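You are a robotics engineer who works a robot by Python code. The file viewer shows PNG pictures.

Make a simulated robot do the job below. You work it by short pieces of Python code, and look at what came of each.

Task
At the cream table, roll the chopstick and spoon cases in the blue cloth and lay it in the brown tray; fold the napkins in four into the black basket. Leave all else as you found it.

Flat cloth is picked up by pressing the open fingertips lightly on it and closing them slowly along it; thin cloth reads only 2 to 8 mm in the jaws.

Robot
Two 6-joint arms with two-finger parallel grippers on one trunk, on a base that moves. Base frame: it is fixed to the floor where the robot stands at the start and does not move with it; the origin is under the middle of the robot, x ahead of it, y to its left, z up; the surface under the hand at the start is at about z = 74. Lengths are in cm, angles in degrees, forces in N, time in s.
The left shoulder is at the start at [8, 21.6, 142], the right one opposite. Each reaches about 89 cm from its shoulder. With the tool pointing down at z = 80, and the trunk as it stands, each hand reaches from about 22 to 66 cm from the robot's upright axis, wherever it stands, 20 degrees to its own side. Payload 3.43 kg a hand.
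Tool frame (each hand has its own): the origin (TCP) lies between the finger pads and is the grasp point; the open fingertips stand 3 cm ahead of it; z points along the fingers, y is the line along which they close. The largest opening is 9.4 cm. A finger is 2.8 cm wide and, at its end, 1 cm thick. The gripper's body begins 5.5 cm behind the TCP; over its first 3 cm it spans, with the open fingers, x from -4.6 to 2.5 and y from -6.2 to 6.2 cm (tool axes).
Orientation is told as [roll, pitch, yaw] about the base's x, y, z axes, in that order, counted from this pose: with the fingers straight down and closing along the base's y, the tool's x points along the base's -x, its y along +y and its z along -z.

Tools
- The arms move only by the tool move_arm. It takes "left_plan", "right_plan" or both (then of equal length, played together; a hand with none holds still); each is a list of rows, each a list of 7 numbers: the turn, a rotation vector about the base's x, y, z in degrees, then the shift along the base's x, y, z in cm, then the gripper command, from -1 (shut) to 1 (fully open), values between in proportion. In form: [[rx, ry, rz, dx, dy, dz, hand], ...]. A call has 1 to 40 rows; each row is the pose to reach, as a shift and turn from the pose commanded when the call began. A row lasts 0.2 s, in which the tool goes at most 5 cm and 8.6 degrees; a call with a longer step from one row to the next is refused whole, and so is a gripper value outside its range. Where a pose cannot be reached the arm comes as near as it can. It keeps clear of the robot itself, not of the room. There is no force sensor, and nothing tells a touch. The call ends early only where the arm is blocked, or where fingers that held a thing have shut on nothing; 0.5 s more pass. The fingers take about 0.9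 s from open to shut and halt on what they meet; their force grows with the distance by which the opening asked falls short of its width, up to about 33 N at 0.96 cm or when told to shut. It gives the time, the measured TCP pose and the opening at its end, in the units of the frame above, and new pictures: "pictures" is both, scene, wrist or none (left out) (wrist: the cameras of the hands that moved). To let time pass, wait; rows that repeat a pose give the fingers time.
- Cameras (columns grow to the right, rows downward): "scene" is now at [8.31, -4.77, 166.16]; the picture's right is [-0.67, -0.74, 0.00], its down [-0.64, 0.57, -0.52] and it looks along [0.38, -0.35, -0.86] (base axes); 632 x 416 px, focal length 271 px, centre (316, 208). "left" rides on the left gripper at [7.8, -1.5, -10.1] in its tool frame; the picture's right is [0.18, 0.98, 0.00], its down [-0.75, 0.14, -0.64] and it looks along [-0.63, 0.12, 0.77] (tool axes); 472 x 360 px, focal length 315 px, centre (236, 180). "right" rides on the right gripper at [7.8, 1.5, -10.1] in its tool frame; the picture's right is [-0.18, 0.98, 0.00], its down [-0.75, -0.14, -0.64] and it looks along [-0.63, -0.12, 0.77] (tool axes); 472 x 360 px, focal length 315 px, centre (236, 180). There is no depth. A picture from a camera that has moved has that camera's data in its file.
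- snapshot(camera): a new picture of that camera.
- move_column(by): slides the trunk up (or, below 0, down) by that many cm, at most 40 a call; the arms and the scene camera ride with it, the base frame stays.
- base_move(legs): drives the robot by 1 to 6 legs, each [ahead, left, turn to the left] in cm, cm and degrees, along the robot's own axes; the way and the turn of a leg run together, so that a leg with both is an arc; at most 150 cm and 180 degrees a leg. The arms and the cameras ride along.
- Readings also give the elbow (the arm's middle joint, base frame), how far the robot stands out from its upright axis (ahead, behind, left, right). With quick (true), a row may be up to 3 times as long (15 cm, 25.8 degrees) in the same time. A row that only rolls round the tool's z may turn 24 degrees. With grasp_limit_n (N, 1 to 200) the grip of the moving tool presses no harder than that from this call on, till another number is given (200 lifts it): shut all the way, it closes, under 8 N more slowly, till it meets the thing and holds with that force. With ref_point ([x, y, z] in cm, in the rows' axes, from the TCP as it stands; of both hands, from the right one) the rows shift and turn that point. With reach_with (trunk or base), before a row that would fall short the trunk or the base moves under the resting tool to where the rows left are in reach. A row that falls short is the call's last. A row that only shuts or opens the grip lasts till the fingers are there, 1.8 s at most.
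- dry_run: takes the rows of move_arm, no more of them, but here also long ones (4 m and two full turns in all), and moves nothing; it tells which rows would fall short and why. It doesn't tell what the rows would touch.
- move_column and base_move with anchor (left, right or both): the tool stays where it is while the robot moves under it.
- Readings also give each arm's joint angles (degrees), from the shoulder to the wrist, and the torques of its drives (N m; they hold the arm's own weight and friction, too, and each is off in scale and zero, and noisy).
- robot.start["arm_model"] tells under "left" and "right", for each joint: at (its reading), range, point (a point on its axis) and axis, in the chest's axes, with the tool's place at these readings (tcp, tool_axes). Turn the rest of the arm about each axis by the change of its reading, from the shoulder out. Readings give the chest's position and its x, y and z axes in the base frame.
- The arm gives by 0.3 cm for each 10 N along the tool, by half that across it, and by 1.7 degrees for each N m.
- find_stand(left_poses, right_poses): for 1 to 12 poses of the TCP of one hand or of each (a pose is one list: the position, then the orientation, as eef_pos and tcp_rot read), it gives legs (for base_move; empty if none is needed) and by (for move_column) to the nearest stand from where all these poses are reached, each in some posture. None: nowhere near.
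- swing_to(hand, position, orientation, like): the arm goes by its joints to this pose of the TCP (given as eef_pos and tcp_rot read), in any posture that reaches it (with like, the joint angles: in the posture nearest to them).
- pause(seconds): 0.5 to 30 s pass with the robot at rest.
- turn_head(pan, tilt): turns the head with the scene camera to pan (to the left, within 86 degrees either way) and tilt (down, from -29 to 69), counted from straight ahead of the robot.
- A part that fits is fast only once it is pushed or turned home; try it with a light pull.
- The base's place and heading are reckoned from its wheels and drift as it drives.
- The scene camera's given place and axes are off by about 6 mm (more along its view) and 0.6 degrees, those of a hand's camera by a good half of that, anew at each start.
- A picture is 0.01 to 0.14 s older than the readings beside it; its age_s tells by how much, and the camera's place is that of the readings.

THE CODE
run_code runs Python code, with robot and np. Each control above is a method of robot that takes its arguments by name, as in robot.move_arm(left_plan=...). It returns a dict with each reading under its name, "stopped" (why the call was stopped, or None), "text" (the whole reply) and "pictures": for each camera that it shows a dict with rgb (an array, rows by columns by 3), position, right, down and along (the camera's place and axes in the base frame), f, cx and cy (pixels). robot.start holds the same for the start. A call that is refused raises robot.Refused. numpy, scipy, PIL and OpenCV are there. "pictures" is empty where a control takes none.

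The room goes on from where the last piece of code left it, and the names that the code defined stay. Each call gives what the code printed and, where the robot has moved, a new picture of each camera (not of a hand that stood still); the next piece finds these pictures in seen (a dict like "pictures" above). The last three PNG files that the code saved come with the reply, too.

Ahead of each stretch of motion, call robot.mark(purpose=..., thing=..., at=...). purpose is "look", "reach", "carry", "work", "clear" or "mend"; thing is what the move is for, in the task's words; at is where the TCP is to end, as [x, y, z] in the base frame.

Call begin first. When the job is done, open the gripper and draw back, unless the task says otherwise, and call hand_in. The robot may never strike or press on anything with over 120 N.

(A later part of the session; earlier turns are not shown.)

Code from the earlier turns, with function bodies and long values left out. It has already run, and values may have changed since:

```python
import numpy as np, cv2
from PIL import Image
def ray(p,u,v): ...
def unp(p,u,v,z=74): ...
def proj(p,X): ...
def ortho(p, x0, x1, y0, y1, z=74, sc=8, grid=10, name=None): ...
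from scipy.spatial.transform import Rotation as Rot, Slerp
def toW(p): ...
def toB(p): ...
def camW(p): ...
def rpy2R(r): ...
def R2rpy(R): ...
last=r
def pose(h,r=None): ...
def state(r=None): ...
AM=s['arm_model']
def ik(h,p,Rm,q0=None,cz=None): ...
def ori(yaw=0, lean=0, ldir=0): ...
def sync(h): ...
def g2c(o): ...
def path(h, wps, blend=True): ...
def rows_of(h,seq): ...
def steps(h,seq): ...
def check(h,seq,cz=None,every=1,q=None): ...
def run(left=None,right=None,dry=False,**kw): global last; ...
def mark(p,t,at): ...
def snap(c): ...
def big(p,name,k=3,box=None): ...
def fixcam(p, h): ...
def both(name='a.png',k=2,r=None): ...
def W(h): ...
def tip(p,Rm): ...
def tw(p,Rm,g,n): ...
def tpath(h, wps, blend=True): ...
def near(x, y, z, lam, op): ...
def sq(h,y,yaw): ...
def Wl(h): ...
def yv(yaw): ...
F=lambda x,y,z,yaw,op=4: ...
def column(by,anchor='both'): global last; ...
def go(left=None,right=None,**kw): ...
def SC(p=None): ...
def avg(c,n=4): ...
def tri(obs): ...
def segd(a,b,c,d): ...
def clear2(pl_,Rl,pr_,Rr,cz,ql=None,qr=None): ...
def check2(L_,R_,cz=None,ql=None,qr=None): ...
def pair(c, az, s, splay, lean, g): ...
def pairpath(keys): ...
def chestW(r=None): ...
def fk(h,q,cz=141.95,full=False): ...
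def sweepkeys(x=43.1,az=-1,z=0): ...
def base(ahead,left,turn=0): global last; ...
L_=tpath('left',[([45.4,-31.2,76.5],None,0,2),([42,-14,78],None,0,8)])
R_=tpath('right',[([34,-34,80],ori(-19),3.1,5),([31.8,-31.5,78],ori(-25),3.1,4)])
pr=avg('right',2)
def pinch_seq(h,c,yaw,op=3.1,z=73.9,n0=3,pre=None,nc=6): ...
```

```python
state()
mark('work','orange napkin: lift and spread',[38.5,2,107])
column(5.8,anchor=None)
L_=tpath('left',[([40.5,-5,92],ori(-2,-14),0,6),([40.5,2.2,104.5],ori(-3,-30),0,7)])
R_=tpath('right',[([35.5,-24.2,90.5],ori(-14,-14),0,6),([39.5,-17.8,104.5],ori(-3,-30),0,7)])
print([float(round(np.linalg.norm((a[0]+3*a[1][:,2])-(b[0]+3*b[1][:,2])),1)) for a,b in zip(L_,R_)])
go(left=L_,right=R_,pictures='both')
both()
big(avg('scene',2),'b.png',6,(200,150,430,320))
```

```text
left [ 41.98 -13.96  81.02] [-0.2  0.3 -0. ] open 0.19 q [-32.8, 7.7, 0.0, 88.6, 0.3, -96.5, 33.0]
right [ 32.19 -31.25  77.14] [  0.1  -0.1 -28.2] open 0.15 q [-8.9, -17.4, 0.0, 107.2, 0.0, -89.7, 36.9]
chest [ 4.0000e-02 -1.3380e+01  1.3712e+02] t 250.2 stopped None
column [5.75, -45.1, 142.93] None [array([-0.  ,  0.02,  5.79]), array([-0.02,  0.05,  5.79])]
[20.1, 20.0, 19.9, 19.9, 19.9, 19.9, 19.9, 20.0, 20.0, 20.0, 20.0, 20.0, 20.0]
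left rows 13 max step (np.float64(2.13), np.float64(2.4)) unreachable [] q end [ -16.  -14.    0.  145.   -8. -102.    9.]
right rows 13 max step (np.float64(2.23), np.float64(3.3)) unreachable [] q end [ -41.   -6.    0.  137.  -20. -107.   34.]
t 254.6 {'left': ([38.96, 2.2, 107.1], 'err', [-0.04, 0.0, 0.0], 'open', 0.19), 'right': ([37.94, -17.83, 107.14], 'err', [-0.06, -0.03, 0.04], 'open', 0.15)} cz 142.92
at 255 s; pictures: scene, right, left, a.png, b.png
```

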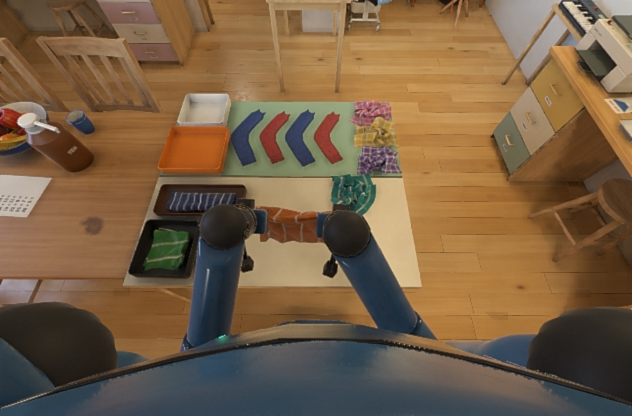

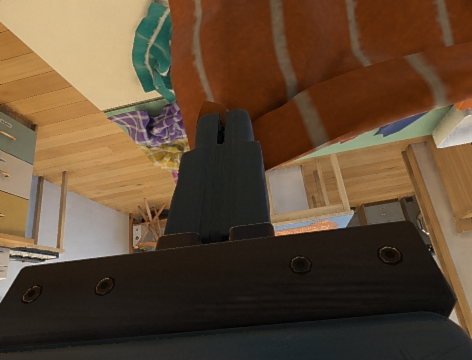

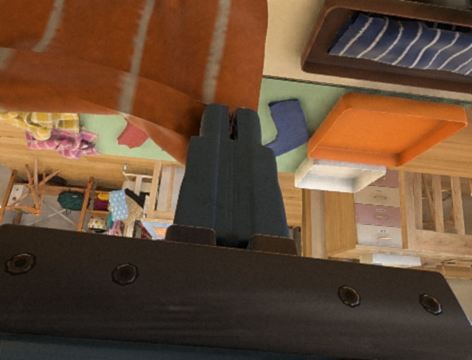

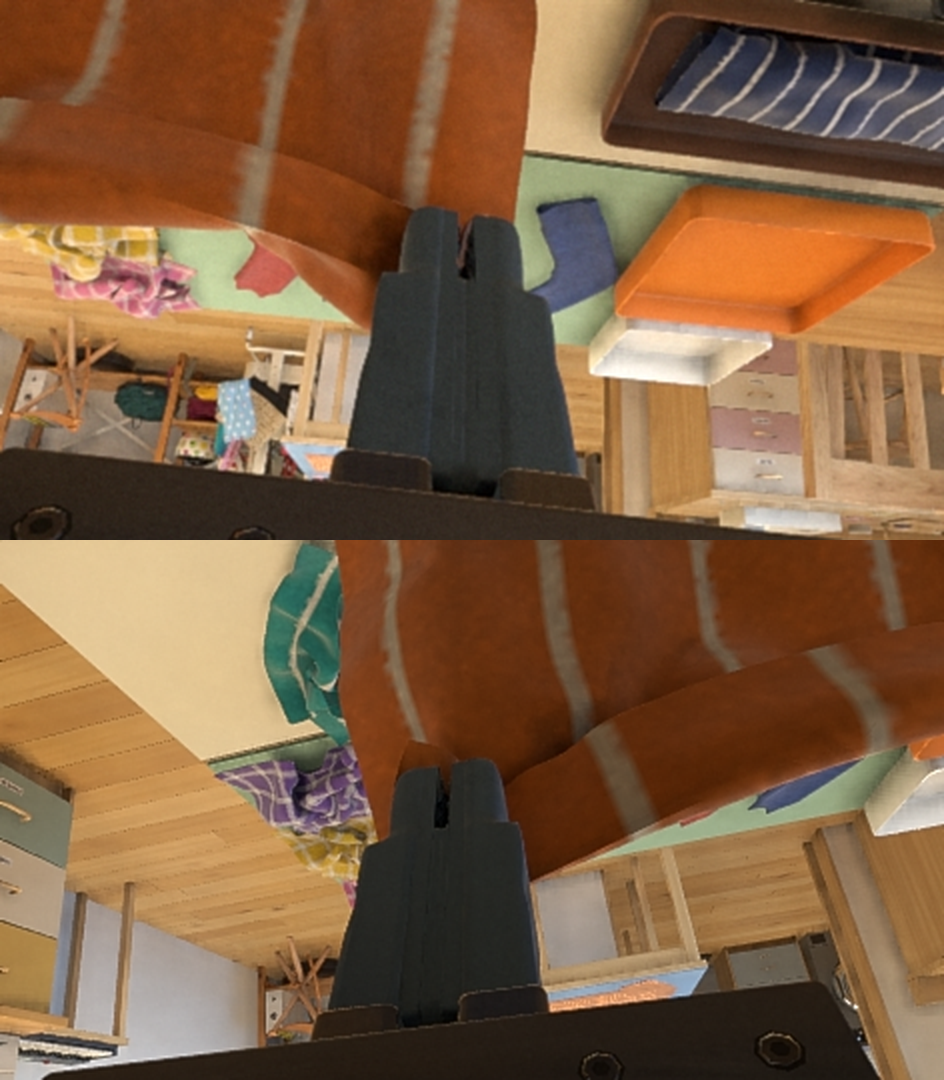

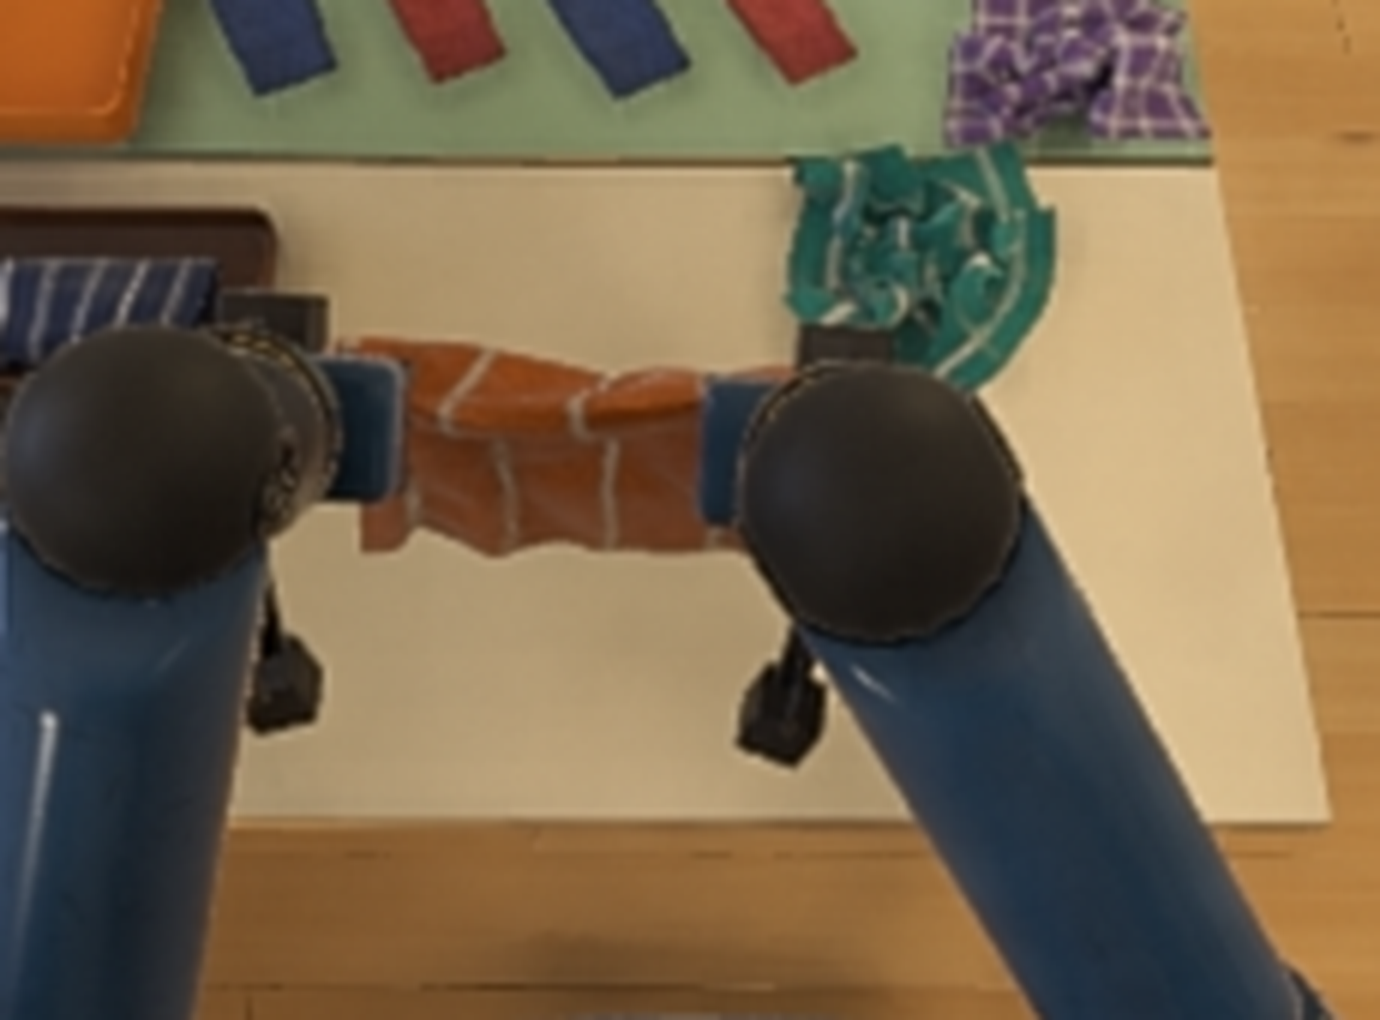

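```python
ps=SC()
print([np.round(unp(ps,200+u/6,150+v/6,77.5),1) for u,v in((362,550),(500,555),(740,548))])
mark('work','orange napkin: lay lower half',[55,3.5,91])
yl,yr=3.4,-16.8
def lay(y,dx,yaw=-3): return [([37.3+dx,y-.6,103.3],ori(yaw,-30),0,3),([39.5+dx,y,100.6],ori(yaw,-25),0,3),([47.8+dx,y,94.5],ori(yaw,-13),0,4),([56+dx,y,88.0],ori(yaw,-2),0,5)]
L_=tpath('left',lay(yl,.5));R_=tpath('right',lay(yr,-.5))
check2(L_,R_)
d=run(left=L_,right=R_,dry=True)
if 'every row' in d['text']:
    run(left=L_,right=R_,pictures='both')
    both()
    ortho(avg('scene',3),30,70,-30,14,z=74.2,sc=22,grid=2,name='b.png');
```

```text
[array([44.7,  6.6, 77.5]), array([44.4, -1.5, 77.5]), array([ 44.8, -15.5,  77.5])]
cz 142.92 ik left 0.04 1 right 0.0 2 min clearance 6.7 0 ql [ -5.  20.   0.  79.  -0. -97.   3.] qr [-22.  24.   0.  73.  -1. -95.  24.]
left hand would fall short: row 2 (row 2: joint 3 at its end (1 is at the shoulder); short by 0.4 cm and 0.0 degrees; another posture of the arm reaches the last pose; with reach_with the robot looks for a place from which the rows are in reach)
at 256 s; pictures: scene
```

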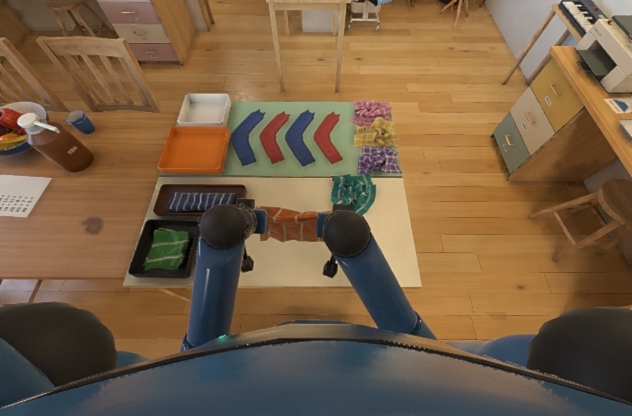

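```python
def lay(y,dx,yaw=-3): return [([37.3+dx,y-.6,103.0],ori(yaw,-24),0,3),([39.7+dx,y,100.3],ori(yaw,-20),0,3),([48.2+dx,y,94.3],ori(yaw,-11),0,4),([56.5+dx,y,88.0],ori(yaw,-2),0,5)]
L_=tpath('left',lay(yl,.5));R_=tpath('right',lay(yr,-.5))
check2(L_,R_)
d=run(left=L_,right=R_,dry=True)
if 'every row' in d['text']:
    run(left=L_,right=R_,pictures='both')
    both()
    ortho(avg('scene',3),30,70,-30,14,z=74.2,sc=22,grid=2,name='b.png');
```

```text
cz 142.92 ik left 0.0 2 right 0.0 4 min clearance 6.7 0 ql [ -5.  21.   0.  78.  -0. -97.   3.] qr [-21.  25.   0.  71.  -1. -94.  24.]
every row is in reach
t 260.2 {'left': ([56.95, 3.43, 90.92], 'err', [0.06, 0.03, -0.08], 'open', 0.19), 'right': ([55.87, -16.86, 91.04], 'err', [-0.03, -0.06, 0.04], 'open', 0.15)} cz 142.92
at 260 s; pictures: scene, right, left, a.png, b.png
```

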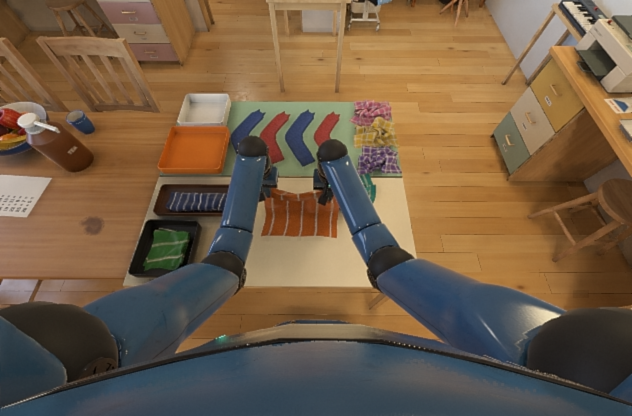

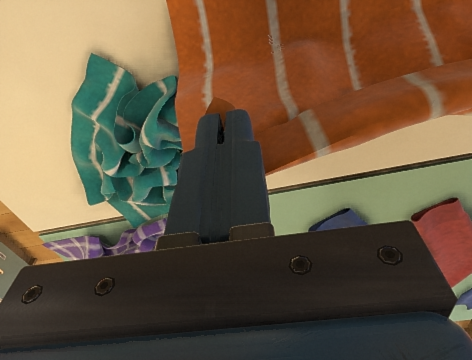

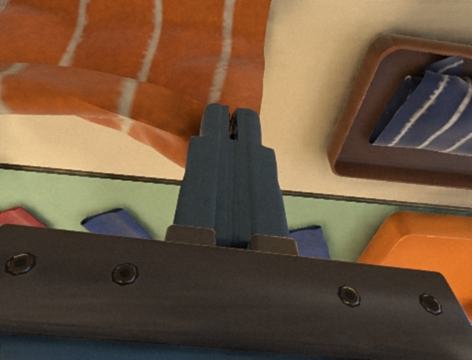

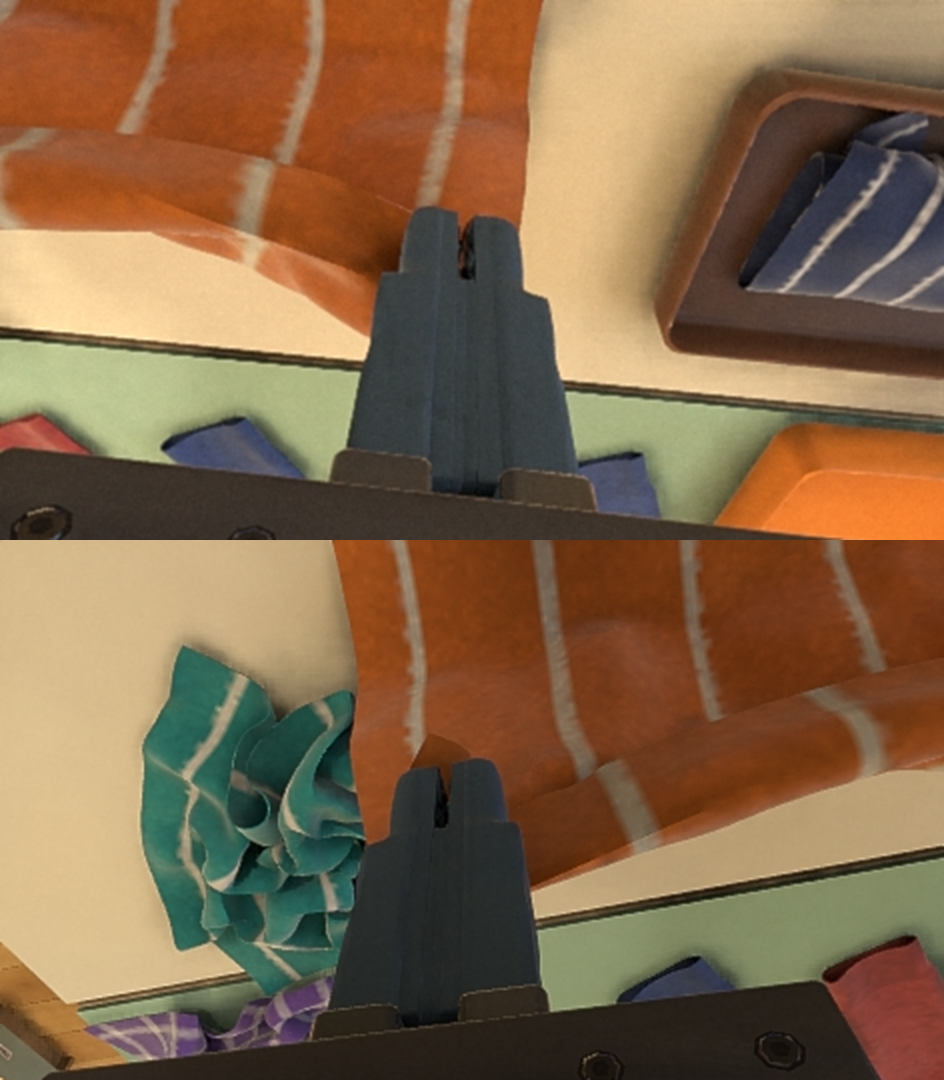

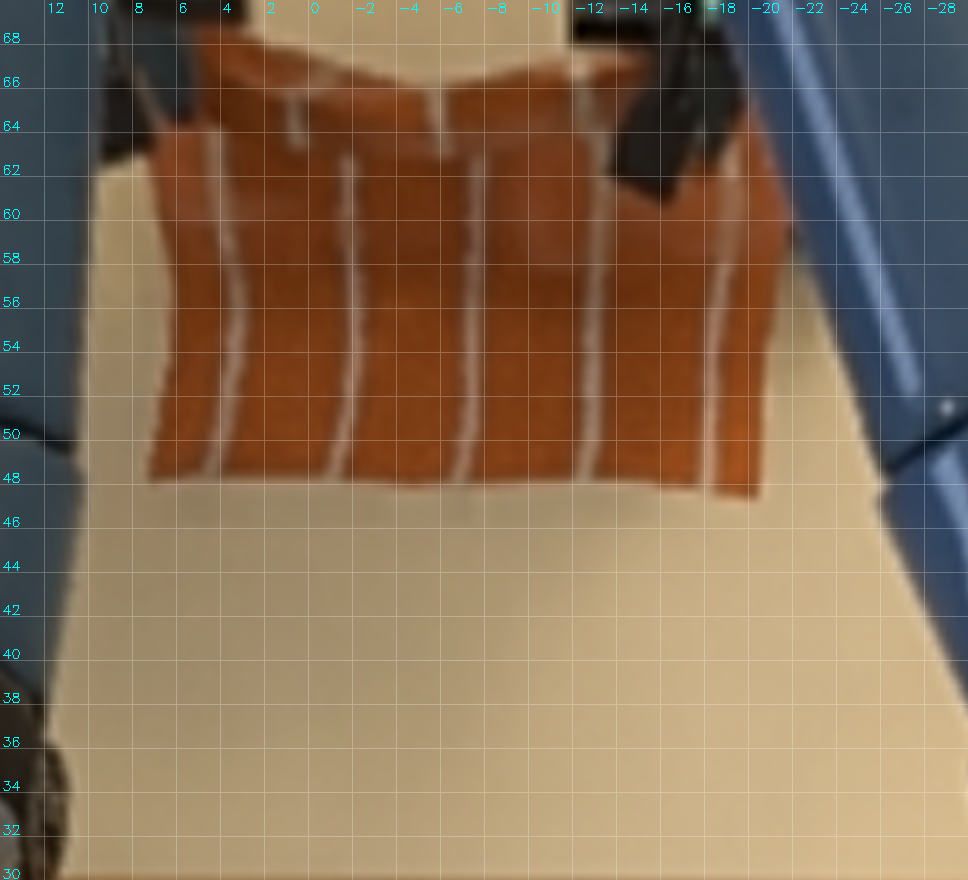

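```python
print(state())
import inspect
```

```text
left [56.95  3.43 90.92] [ 0.3 -2.4 -2.8] open 0.19 q [-5.5, 20.5, 0.0, 78.2, -0.4, -96.4, 2.8]
right [ 55.87 -16.86  91.04] [ 0.3 -2.1 -3. ] open 0.15 q [-21.2, 24.5, 0.0, 72.3, -0.6, -94.7, 24.0]
chest [  0.15 -13.4  142.92] t 260.2 stopped None
None
at 260 s; pictures: none, as the robot has not moved
```

```python
s=SC(); big(s,'s.png',2)
ortho(s,25,85,-50,30,z=74.2,sc=12,grid=5,name='o.png')
pl=W('left');pr=W('right')
Image.fromarray(np.hstack([pl['rgb'],pr['rgb']])).resize((1888,720),Image.LANCZOS).save('w.png')
```

```text
at 260 s; pictures: s.png, o.png, w.png
```

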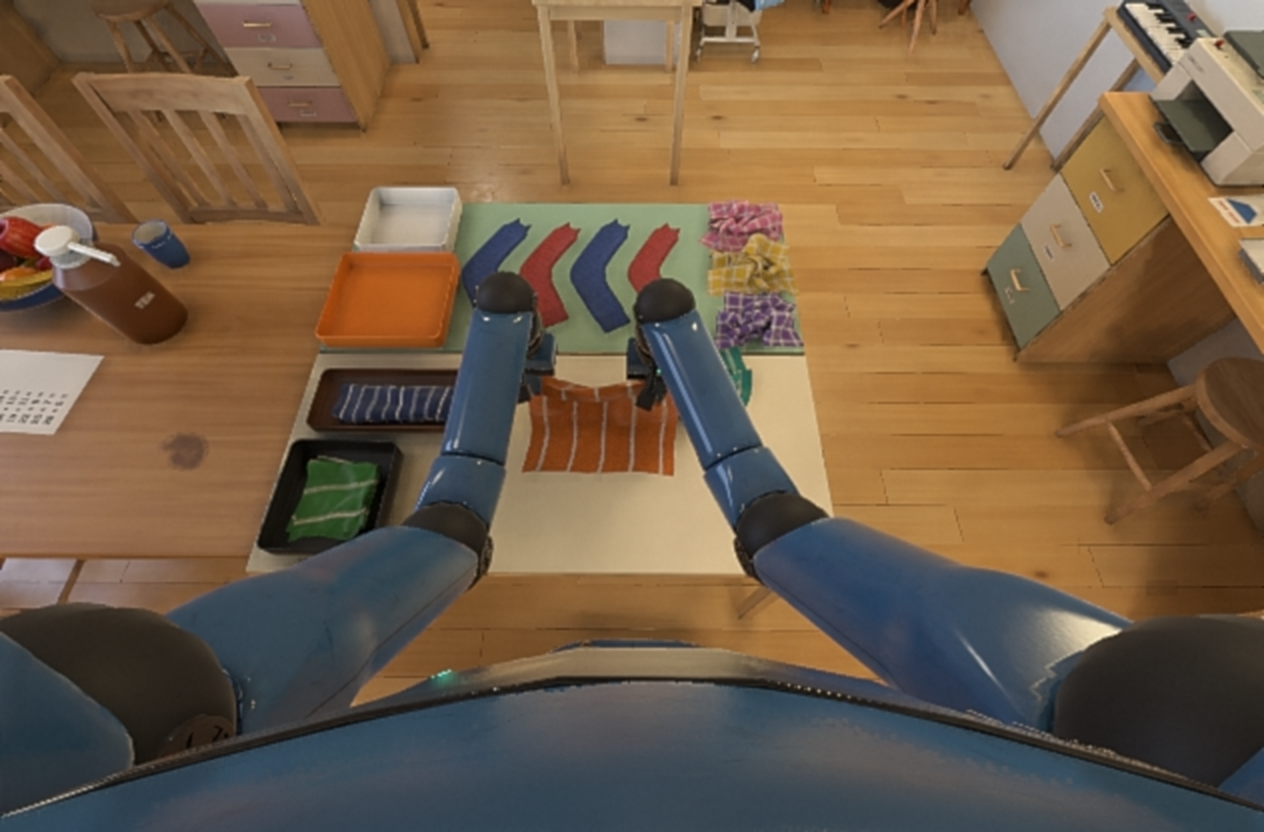

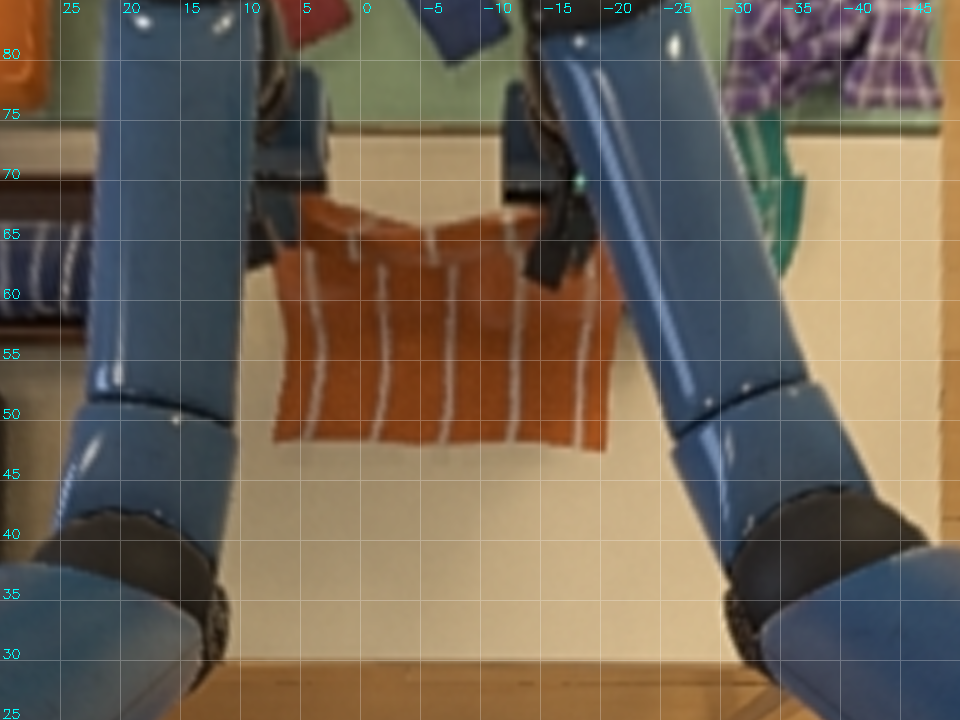

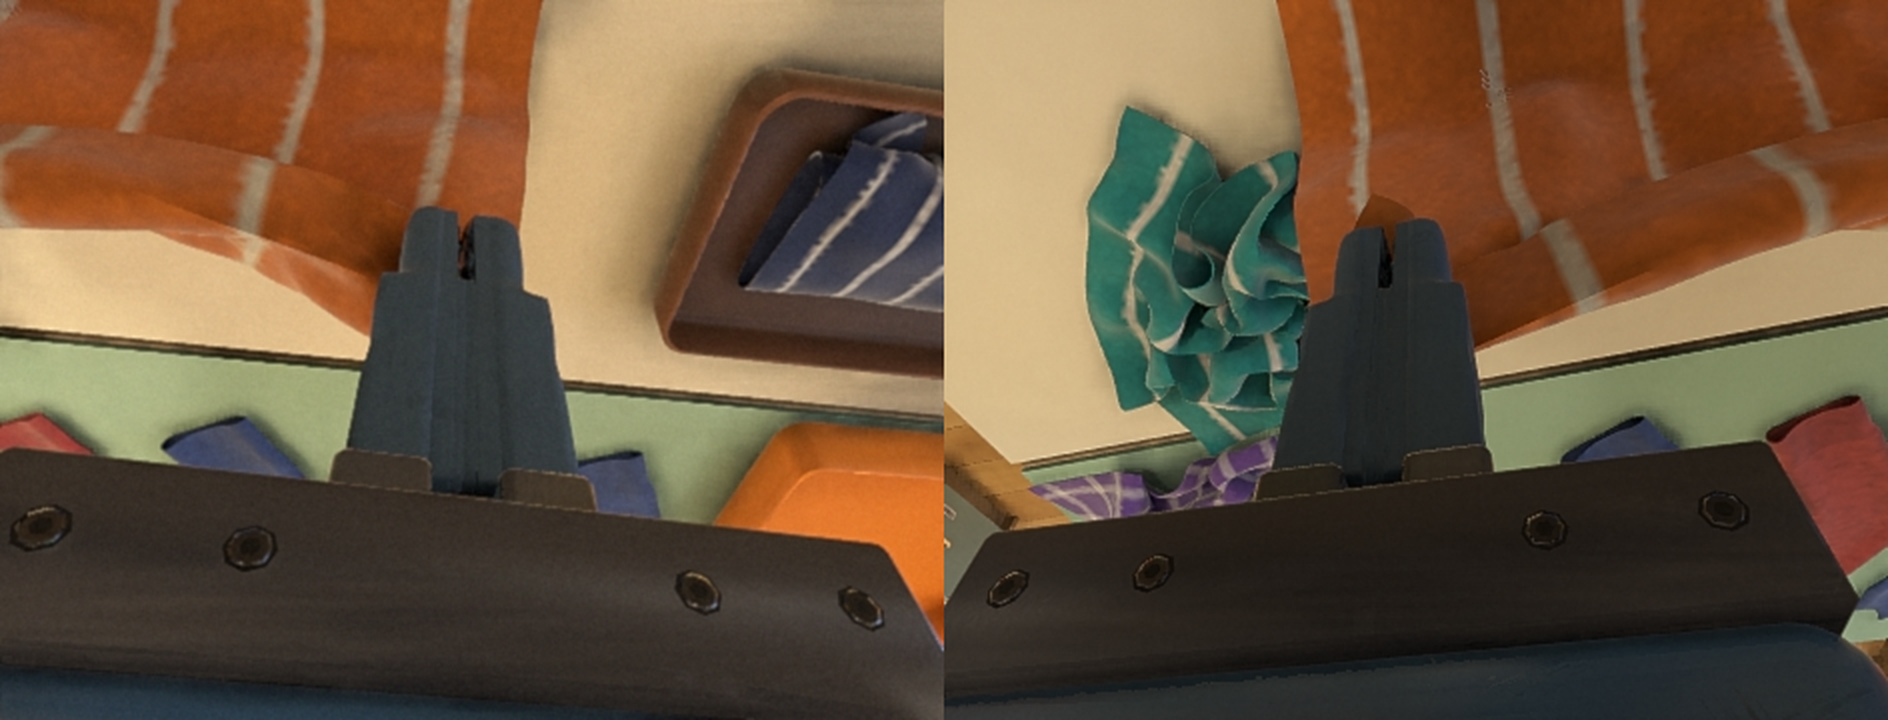

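```python
ortho(pr,45,80,-42,-5,z=75,sc=20,grid=5,name='o.png')
print(last['stands out'])
```

```text
[61.0, 41.0, 33.0, 34.0]
at 260 s; pictures: o.png
```

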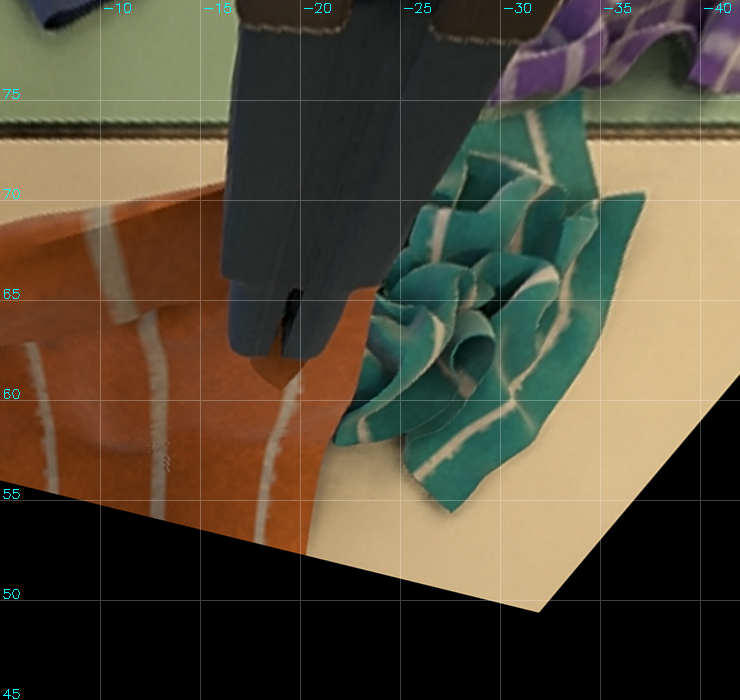

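```python
for cz in (131,133,135,137,140):
    for az in (-2,-8):
        for spl in (11,13):
            a,b=pair([55,-6.6,74.1],az,10,spl,0,3.5)
            ql,el,qr,er,d=clear2(a[0],a[1],b[0],b[1],cz,[-20,20,0,90,0,-90,0],[20,20,0,70,0,-90,0])
            print(cz,az,spl,round(el,2),round(er,2),round(d,1),np.round(ql),np.round(qr))
```

```text
131 -2 11 0.0 14.13 3.8 [-21.   7.   0.  93.  -4. -89.  19.] [-18.  58.   0.   2.  20. -65. 172.]
131 -2 13 0.0 14.28 4.1 [-21.   6.   0.  94.  -4. -87.  19.] [-18.  58.   0.   2.  20. -67. 172.]
131 -8 11 0.0 15.81 4.9 [-19.   6.   0.  93.  -2. -89.  12.] [-16.  57.   0.   2.  24. -64. 172.]
131 -8 13 0.0 15.92 5.2 [-20.   5.   0.  95.  -3. -87.  12.] [-16.  57.   0.   2.  23. -65. 172.]
133 -2 11 0.0 14.03 3.1 [-21.   7.   0.  89.  -4. -86.  19.] [-18.  56.   0.   2.  20. -63. 172.]
133 -2 13 0.0 14.22 3.4 [-21.   6.   0.  90.  -4. -84.  20.] [-18.  56.   0.   2.  20. -65. 172.]
133 -8 11 0.0 15.62 4.2 [-19.   6.   0.  90.  -2. -85.  12.] [-16.  55.   0.   2.  24. -61. 172.]
133 -8 13 0.0 15.77 4.5 [-20.   5.   0.  91.  -3. -83.  12.] [-16.  55.   0.   2.  24. -63. 172.]
135 -2 11 0.0 14.01 2.5 [-21.   7.   0.  86.  -4. -82.  19.] [-18.  55.   0.   2.  21. -61. 172.]
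135 -2 13 0.0 14.23 2.8 [-21.   6.   0.  87.  -4. -80.  20.] [-18.  55.   0.   2.  21. -62. 172.]
135 -8 11 0.0 15.5 3.5 [-19.   7.   0.  86.  -2. -82.  12.] [-16.  54.   0.   2.  25. -59. 172.]
135 -8 13 0.0 15.68 3.8 [-20.   5.   0.  87.  -3. -80.  12.] [-16.  54.   0.   2.  25. -60. 172.]
137 -2 11 0.0 14.05 1.8 [-21.   7.   0.  81.  -4. -78.  20.] [-18.  53.   0.   2.  22. -58. 172.]
137 -2 13 0.0 14.32 2.2 [-21.   6.   0.  83.  -4. -77.  20.] [-18.  53.   0.   2.  22. -60. 172.]
137 -8 11 0.0 15.44 2.8 [-19.   7.   0.  82.  -2. -78.  12.] [-16.  52.   0.   2.  26. -56. 172.]
137 -8 13 0.0 15.66 3.2 [-20.   6.   0.  83.  -3. -76.  12.] [-16.  52.   0.   2.  25. -58. 172.]
140 -2 11 0.0 14.28 1.0 [-21.   8.   0.  75.  -4. -73.  20.] [-18.  51.   0.   2.  23. -55. 172.]
140 -2 13 0.0 14.6 1.4 [-21.   7.   0.  76.  -5. -71.  21.] [-18.  51.   0.   2.  22. -56. 172.]
140 -8 11 0.0 15.5 1.9 [-19.   8.   0.  75.  -2. -72.  12.] [-16.  50.   0.   2.  27. -53. 172.]
140 -8 13 0.0 15.77 2.3 [-20.   7.   0.  77.  -3. -71.  13.] [-16.  50.   0.   2.  26. -55. 172.]
at 260 s; pictures: none, as the robot has not moved
```

```python
for X in (55,52,49):
  for cz in (131,134,137):
    for az in (-2,-8):
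        for spl in (13,):
            a,b=pair([X,-6.6,74.1],az,10,spl,0,3.5)
            ql,el,qr,er,d=clear2(a[0],a[1],b[0],b[1],cz,[-20,20,0,90,0,-90,0],[-30,30,0,60,0,-90,-140])
            print(X,cz,az,spl,round(el,2),round(er,2),round(d,1),np.round(ql),np.round(qr))
```

```text
55 131 -2 13 0.0 3.25 3.1 [-21.   6.   0.  94.  -4. -87.  19.] [ -26.   56.    0.   12.    6.  -76. -154.]
55 131 -8 13 0.0 2.84 3.5 [-20.   5.   0.  95.  -3. -87.  12.] [ -26.   56.    0.   12.    7.  -76. -149.]
55 134 -2 13 0.0 4.49 2.3 [-21.   6.   0.  89.  -4. -82.  20.] [ -26.   54.    0.   12.    6.  -73. -154.]
55 134 -8 13 0.0 4.1 2.7 [-20.   5.   0.  89.  -3. -82.  12.] [ -26.   53.    0.   12.    7.  -73. -149.]
55 137 -2 13 0.0 5.83 1.6 [-21.   6.   0.  83.  -4. -77.  20.] [ -26.   51.    0.   12.    6.  -70. -154.]
55 137 -8 13 0.0 5.45 2.0 [-20.   6.   0.  83.  -3. -76.  12.] [ -26.   51.    0.   12.    7.  -69. -149.]
52 131 -2 13 0.0 1.27 4.0 [-23.   1.   0.  99.  -5. -88.  21.] [ -28.   55.    0.   12.    6.  -78. -153.]
52 131 -8 13 0.0 0.86 5.0 [-21.   1.   0. 100.  -3. -88.  13.] [ -27.   55.    0.   12.    7.  -77. -148.]
52 134 -2 13 0.0 2.55 3.7 [-23.   1.   0.  94.  -5. -83.  21.] [ -28.   53.    0.   12.    6.  -74. -153.]
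52 134 -8 13 0.0 2.14 4.1 [-21.   1.   0.  94.  -3. -83.  14.] [ -27.   52.    0.   12.    8.  -74. -148.]
52 137 -2 13 0.0 3.92 2.8 [-23.   2.   0.  88.  -5. -78.  22.] [ -28.   50.    0.   12.    7.  -71. -153.]
52 137 -8 13 0.0 3.52 3.2 [-21.   1.   0.  89.  -3. -77.  14.] [ -27.   50.    0.   12.    8.  -70. -148.]
49 131 -2 13 0.0 0.0 3.1 [-25.  -3.   0. 104.  -5. -89.  23.] [ -29.   46.    0.   30.    7.  -87. -150.]
49 131 -8 13 0.0 0.0 3.9 [-23.  -4.   0. 104.  -3. -88.  15.] [ -28.   43.    0.   35.    8.  -89. -145.]
49 134 -2 13 0.0 0.65 4.9 [-25.  -3.   0.  99.  -5. -84.  23.] [ -29.   52.    0.   12.    7.  -75. -152.]
49 134 -8 13 0.0 0.23 5.4 [-23.  -4.   0.  99.  -3. -83.  16.] [ -28.   52.    0.   12.    8.  -75. -147.]
49 137 -2 13 0.0 2.06 4.1 [-25.  -3.   0.  93.  -5. -78.  24.] [ -29.   50.    0.   12.    7.  -71. -152.]
49 137 -8 13 0.0 1.65 4.5 [-23.  -3.   0.  94.  -4. -78.  16.] [ -28.   49.    0.   12.    8.  -71. -147.]
at 260 s; pictures: none, as the robot has not moved
```

```python
print(robot.start['text'][:1500])
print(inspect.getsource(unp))
for z in (10,20,30,40,60,80,100): print(z,np.round(unp(s,(315,320.5),z),1),np.round(unp(s,(285,322),z),1),np.round(unp(s,(345,322),z),1))
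big(s,'s.png',4,(170,270,470,400))
def pair2(c,az,s_,sl,sr,lean,g):
    u=np.array([np.cos(np.radians(az)),np.sin(np.radians(az)),0])
    X=Rot.from_rotvec(u*np.radians(lean)).as_matrix()
    Rl=X@ori(az,sl,az+180);Rr=X@ori(az+180,sr,az)
    c=np.array(c,float)
    return (tip(c-u*s_/2,Rl),Rl,g),(tip(c+u*s_/2,Rr),Rr,g)
for cz in (128,131,134):
  for (sl,sr) in ((18,4),(16,6),(15,7),(14,8)):
    a,b=pair2([55,-6.6,74.1],-8,10,sl,sr,0,3.5)
    ql,el,qr,er,d=clear2(a[0],a[1],b[0],b[1],cz,[-20,20,0,90,0,-90,0],[-30,30,0,60,0,-90,-140])
    print(cz,sl,sr,round(el,2),round(er,2),round(d,1),np.round(ql),np.round(qr))
```

```text
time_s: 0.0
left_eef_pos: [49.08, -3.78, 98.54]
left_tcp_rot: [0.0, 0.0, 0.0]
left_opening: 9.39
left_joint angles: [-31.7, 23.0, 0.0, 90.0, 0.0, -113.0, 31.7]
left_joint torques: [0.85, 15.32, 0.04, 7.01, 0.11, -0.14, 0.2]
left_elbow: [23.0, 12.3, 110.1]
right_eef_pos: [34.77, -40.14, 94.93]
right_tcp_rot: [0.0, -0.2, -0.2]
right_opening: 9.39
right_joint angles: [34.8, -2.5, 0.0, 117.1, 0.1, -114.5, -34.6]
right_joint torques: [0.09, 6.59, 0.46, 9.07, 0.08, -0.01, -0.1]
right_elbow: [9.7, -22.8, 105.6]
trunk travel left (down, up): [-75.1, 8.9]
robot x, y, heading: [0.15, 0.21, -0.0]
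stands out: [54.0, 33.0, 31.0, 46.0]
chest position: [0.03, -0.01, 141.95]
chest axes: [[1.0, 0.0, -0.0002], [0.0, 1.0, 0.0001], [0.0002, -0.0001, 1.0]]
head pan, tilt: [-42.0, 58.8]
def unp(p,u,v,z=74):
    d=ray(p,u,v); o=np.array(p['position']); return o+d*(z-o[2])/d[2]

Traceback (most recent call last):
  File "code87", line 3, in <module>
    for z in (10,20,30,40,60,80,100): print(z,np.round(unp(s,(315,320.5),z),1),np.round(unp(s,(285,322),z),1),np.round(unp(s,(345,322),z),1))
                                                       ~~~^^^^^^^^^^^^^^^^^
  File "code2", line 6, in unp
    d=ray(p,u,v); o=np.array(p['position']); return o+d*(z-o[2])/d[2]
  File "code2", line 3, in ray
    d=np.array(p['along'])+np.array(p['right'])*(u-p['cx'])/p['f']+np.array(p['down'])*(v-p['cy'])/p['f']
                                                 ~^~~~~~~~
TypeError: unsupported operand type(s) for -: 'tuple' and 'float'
at 260 s; pictures: none, as the robot has not moved
```

```python
for z in (10,20,30,40,60,80,100): print(z,np.round(unp(s,315,320.5,z),1),np.round(unp(s,285,322,z),1),np.round(unp(s,345,322,z),1))
big(s,'s.png',4,(170,270,470,400))
def pair2(c,az,s_,sl,sr,lean,g):
    u=np.array([np.cos(np.radians(az)),np.sin(np.radians(az)),0])
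    X=Rot.from_rotvec(u*np.radians(lean)).as_matrix()
    Rl=X@ori(az,sl,az+180);Rr=X@ori(az+180,sr,az)
    c=np.array(c,float)
    return (tip(c-u*s_/2,Rl),Rl,g),(tip(c+u*s_/2,Rr),Rr,g)
for cz in (128,131,134):
  for (sl,sr) in ((18,4),(16,6),(15,7),(14,8)):
    a,b=pair2([55,-6.6,74.1],-8,10,sl,sr,0,3.5)
    ql,el,qr,er,d=clear2(a[0],a[1],b[0],b[1],cz,[-20,20,0,90,0,-90,0],[-30,30,0,60,0,-90,-140])
    print(cz,sl,sr,round(el,2),round(er,2),round(d,1),np.round(ql),np.round(qr))
print(last['trunk travel left (down, up)'])
```

```text
10 [ 25.5 -12.3  10. ] [24.8  3.7 10. ] [ 24.7 -28.4  10. ]
20 [ 24.5 -12.4  20. ] [23.9  2.7 20. ] [ 23.8 -27.4  20. ]
30 [ 23.6 -12.4  30. ] [23.   1.6 30. ] [ 22.9 -26.4  30. ]
40 [ 22.6 -12.4  40. ] [22.1  0.6 40. ] [ 22.  -25.4  40. ]
60 [ 20.8 -12.5  60. ] [20.3 -1.6 60. ] [ 20.2 -23.4  60. ]
80 [ 18.9 -12.5  80. ] [18.5 -3.7 80. ] [ 18.5 -21.4  80. ]
100 [ 17.  -12.6 100. ] [ 16.7  -5.8 100. ] [ 16.7 -19.4 100. ]
128 18 4 0.0 0.0 3.0 [-20.   3.   0. 102.  -4. -87.  12.] [ -27.   48.    0.   31.    2.  -83. -145.]
128 16 6 0.0 0.0 3.3 [-20.   4.   0. 101.  -3. -89.  12.] [ -27.   52.    0.   23.    3.  -81. -146.]
128 15 7 0.0 0.02 3.9 [-20.   4.   0. 101.  -3. -90.  12.] [ -27.   58.    0.   12.    4.  -76. -147.]
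128 14 8 0.0 0.29 3.8 [-20.   5.   0. 100.  -3. -91.  12.] [ -27.   58.    0.   12.    5.  -77. -147.]
131 18 4 0.0 0.41 4.5 [-20.   2.   0.  97.  -4. -82.  13.] [ -27.   55.    0.   12.    2.  -70. -146.]
131 16 6 0.0 0.93 4.2 [-20.   3.   0.  96.  -3. -84.  12.] [ -27.   55.    0.   12.    4.  -72. -146.]
131 15 7 0.0 1.2 4.0 [-20.   4.   0.  96.  -3. -85.  12.] [ -27.   55.    0.   12.    4.  -72. -147.]
131 14 8 0.0 1.47 3.8 [-20.   5.   0.  95.  -3. -86.  12.] [ -27.   55.    0.   12.    5.  -73. -147.]
134 18 4 0.0 1.7 3.6 [-20.   2.   0.  92.  -4. -76.  13.] [ -27.   53.    0.   12.    2.  -67. -146.]
134 16 6 0.0 2.22 3.3 [-20.   3.   0.  91.  -3. -79.  13.] [ -27.   53.    0.   12.    4.  -68. -147.]
134 15 7 0.0 2.48 3.1 [-20.   4.   0.  90.  -3. -80.  12.] [ -27.   53.    0.   12.    4.  -69. -147.]
134 14 8 0.0 2.74 2.9 [-20.   5.   0.  90.  -3. -81.  12.] [ -27.   53.    0.   12.    5.  -69. -147.]
[-76.1, 7.9]
at 260 s; pictures: s.png
```

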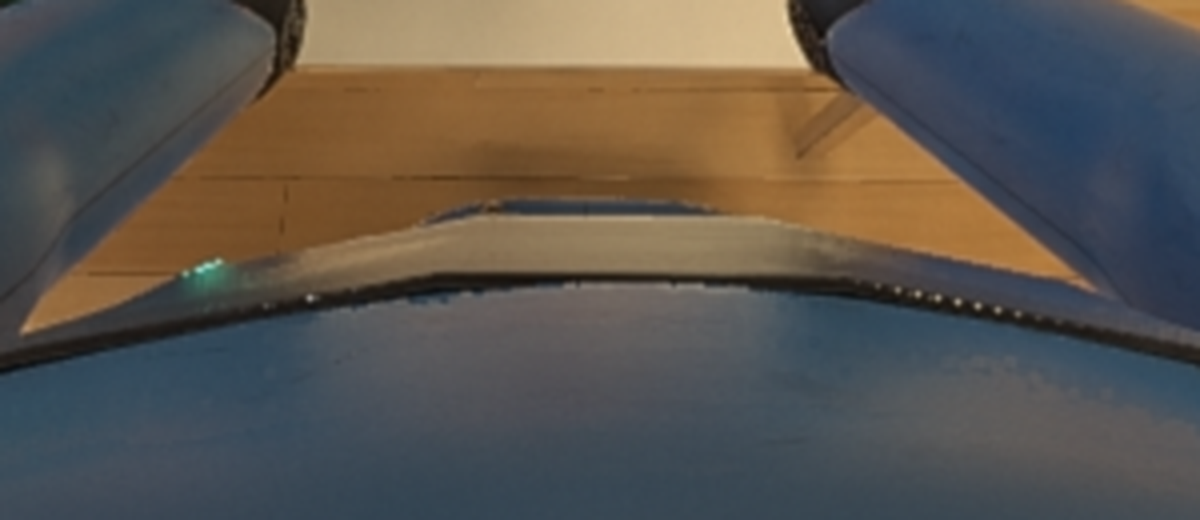

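```python
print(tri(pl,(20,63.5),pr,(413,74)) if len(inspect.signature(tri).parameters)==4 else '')
for cz in (120,123,126):
  for (sl,sr) in ((14,8),(12,10),(11,11)):
    a,b=pair2([55,-6.6,74.1],-8,10,sl,sr,0,3.5)
    ql,el,qr,er,d=clear2(a[0],a[1],b[0],b[1],cz,[-20,20,0,90,0,-90,0],[-30,30,0,60,0,-90,-140])
    print(cz,sl,sr,round(el,2),round(er,2),round(d,1),np.round(ql),np.round(qr))
print(AM['left']['range'])
```

```text
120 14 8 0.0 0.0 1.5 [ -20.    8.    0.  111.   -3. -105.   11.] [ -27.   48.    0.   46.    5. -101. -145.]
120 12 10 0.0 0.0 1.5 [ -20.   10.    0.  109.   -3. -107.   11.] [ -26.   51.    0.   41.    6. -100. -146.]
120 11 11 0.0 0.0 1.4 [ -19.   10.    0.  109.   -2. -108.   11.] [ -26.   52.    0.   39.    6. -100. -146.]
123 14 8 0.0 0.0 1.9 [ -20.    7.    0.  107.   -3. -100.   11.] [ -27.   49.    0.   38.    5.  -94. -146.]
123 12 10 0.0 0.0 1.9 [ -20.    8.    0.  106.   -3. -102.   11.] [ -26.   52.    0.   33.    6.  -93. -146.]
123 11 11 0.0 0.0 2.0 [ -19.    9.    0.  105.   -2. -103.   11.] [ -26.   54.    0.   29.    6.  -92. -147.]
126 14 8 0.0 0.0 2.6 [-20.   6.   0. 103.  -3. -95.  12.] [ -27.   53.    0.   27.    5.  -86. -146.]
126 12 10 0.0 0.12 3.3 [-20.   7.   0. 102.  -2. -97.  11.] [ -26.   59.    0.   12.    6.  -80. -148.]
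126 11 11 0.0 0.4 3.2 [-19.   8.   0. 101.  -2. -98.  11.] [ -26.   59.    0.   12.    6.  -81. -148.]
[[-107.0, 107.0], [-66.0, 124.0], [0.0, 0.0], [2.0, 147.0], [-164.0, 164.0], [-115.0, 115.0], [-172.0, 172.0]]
at 260 s; pictures: none, as the robot has not moved
```

```python
print(tri([(pl,20,63.5),(pr,413,74)]))
print(tri([(pl,20,63.5),(pr,413,74),(s,602/2,401/2)]))
C=np.array([48.1,7.3]);D=np.array([47.4,-20.5]);e=(C-D)/np.linalg.norm(C-D);n=np.array([e[1],-e[0]])
TL=C-4.0*e+.55*n;TR=D+4.0*e+.55*n
print(TL,TR,np.linalg.norm(TL-TR))
def foldback(T,h):
    return tpath(h,[([*(T+11.0*n),85.0],ori(-2,-4),None,3),([*(T+9*n),83.2],None,None,2),([*(T+5.2*n),80.3],ori(-2,-2),None,3),([*(T+2.2*n),77.8],ori(-2,0),None,2),([*(T+.3*n),76.3],None,None,2)])
L_=foldback(TL,'left');R_=foldback(TR,'right')
check2(L_,R_); d=run(L_,R_,dry=True)
```

```text
(array([56.44, -6.98, 85.45]), [array([-0.1,  3.3]), array([-0.1, -3.2])])
(array([56.55, -7.27, 85.38]), [array([-4.9,  4.2]), array([-7.1, -0.2]), array([-1.4,  0.4])])
[48.54913822  3.28742291] [ 48.05051324 -16.51511198] 19.808811553175012
cz 142.92 ik left 0.0 11 right 0.0 9 min clearance 6.4 3 ql [ -7.  10.   0.  72.  -0. -82.   5.] qr [-25.  16.   0.  63.   0. -79.  27.]
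every row is in reach
at 260 s; pictures: scene
```

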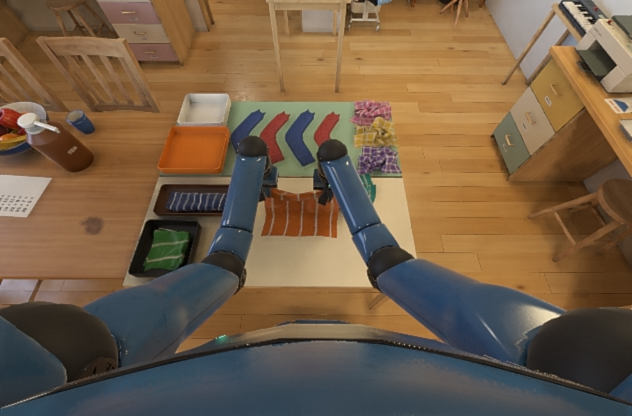

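```python
TL=C-3.4*e+.55*n;TR=D+3.4*e+.55*n
def foldback(T,h):
    return tpath(h,[([*(T+11.0*n),85.0],ori(-2,-4),None,3),([*(T+9*n),83.4],None,None,2),([*(T+5.2*n),80.8],ori(-2,-2),None,3),([*(T+2.2*n),78.6],ori(-2,0),None,2),([*(T+.3*n),77.4],None,None,2)])
L_=foldback(TL,'left');R_=foldback(TR,'right')
mark('work','orange napkin',[*TL,80.4])
r=go(L_,R_,pictures='both')
s=SC();ortho(s,35,75,-35,20,z=74.3,sc=18,grid=5,name='o.png')
pl=Wl('left');pr=Wl('right');both('w.png')
```

```text
left rows 12 max step (np.float64(1.89), np.float64(1.0)) unreachable [] q end [ -6.   9.   0.  75.  -0. -84.   4.]
right rows 12 max step (np.float64(2.07), np.float64(1.0)) unreachable [] q end [-24.  15.   0.  67.   0. -82.  26.]
t 263.7 {'left': ([48.9, 3.85, 80.47], 'err', [0.03, -0.03, 0.07], 'open', 0.19), 'right': ([48.24, -17.14, 80.42], 'err', [-0.09, -0.01, 0.02], 'open', 0.15)} cz 142.92
at 264 s; pictures: scene, right, left, o.png, w.png
```

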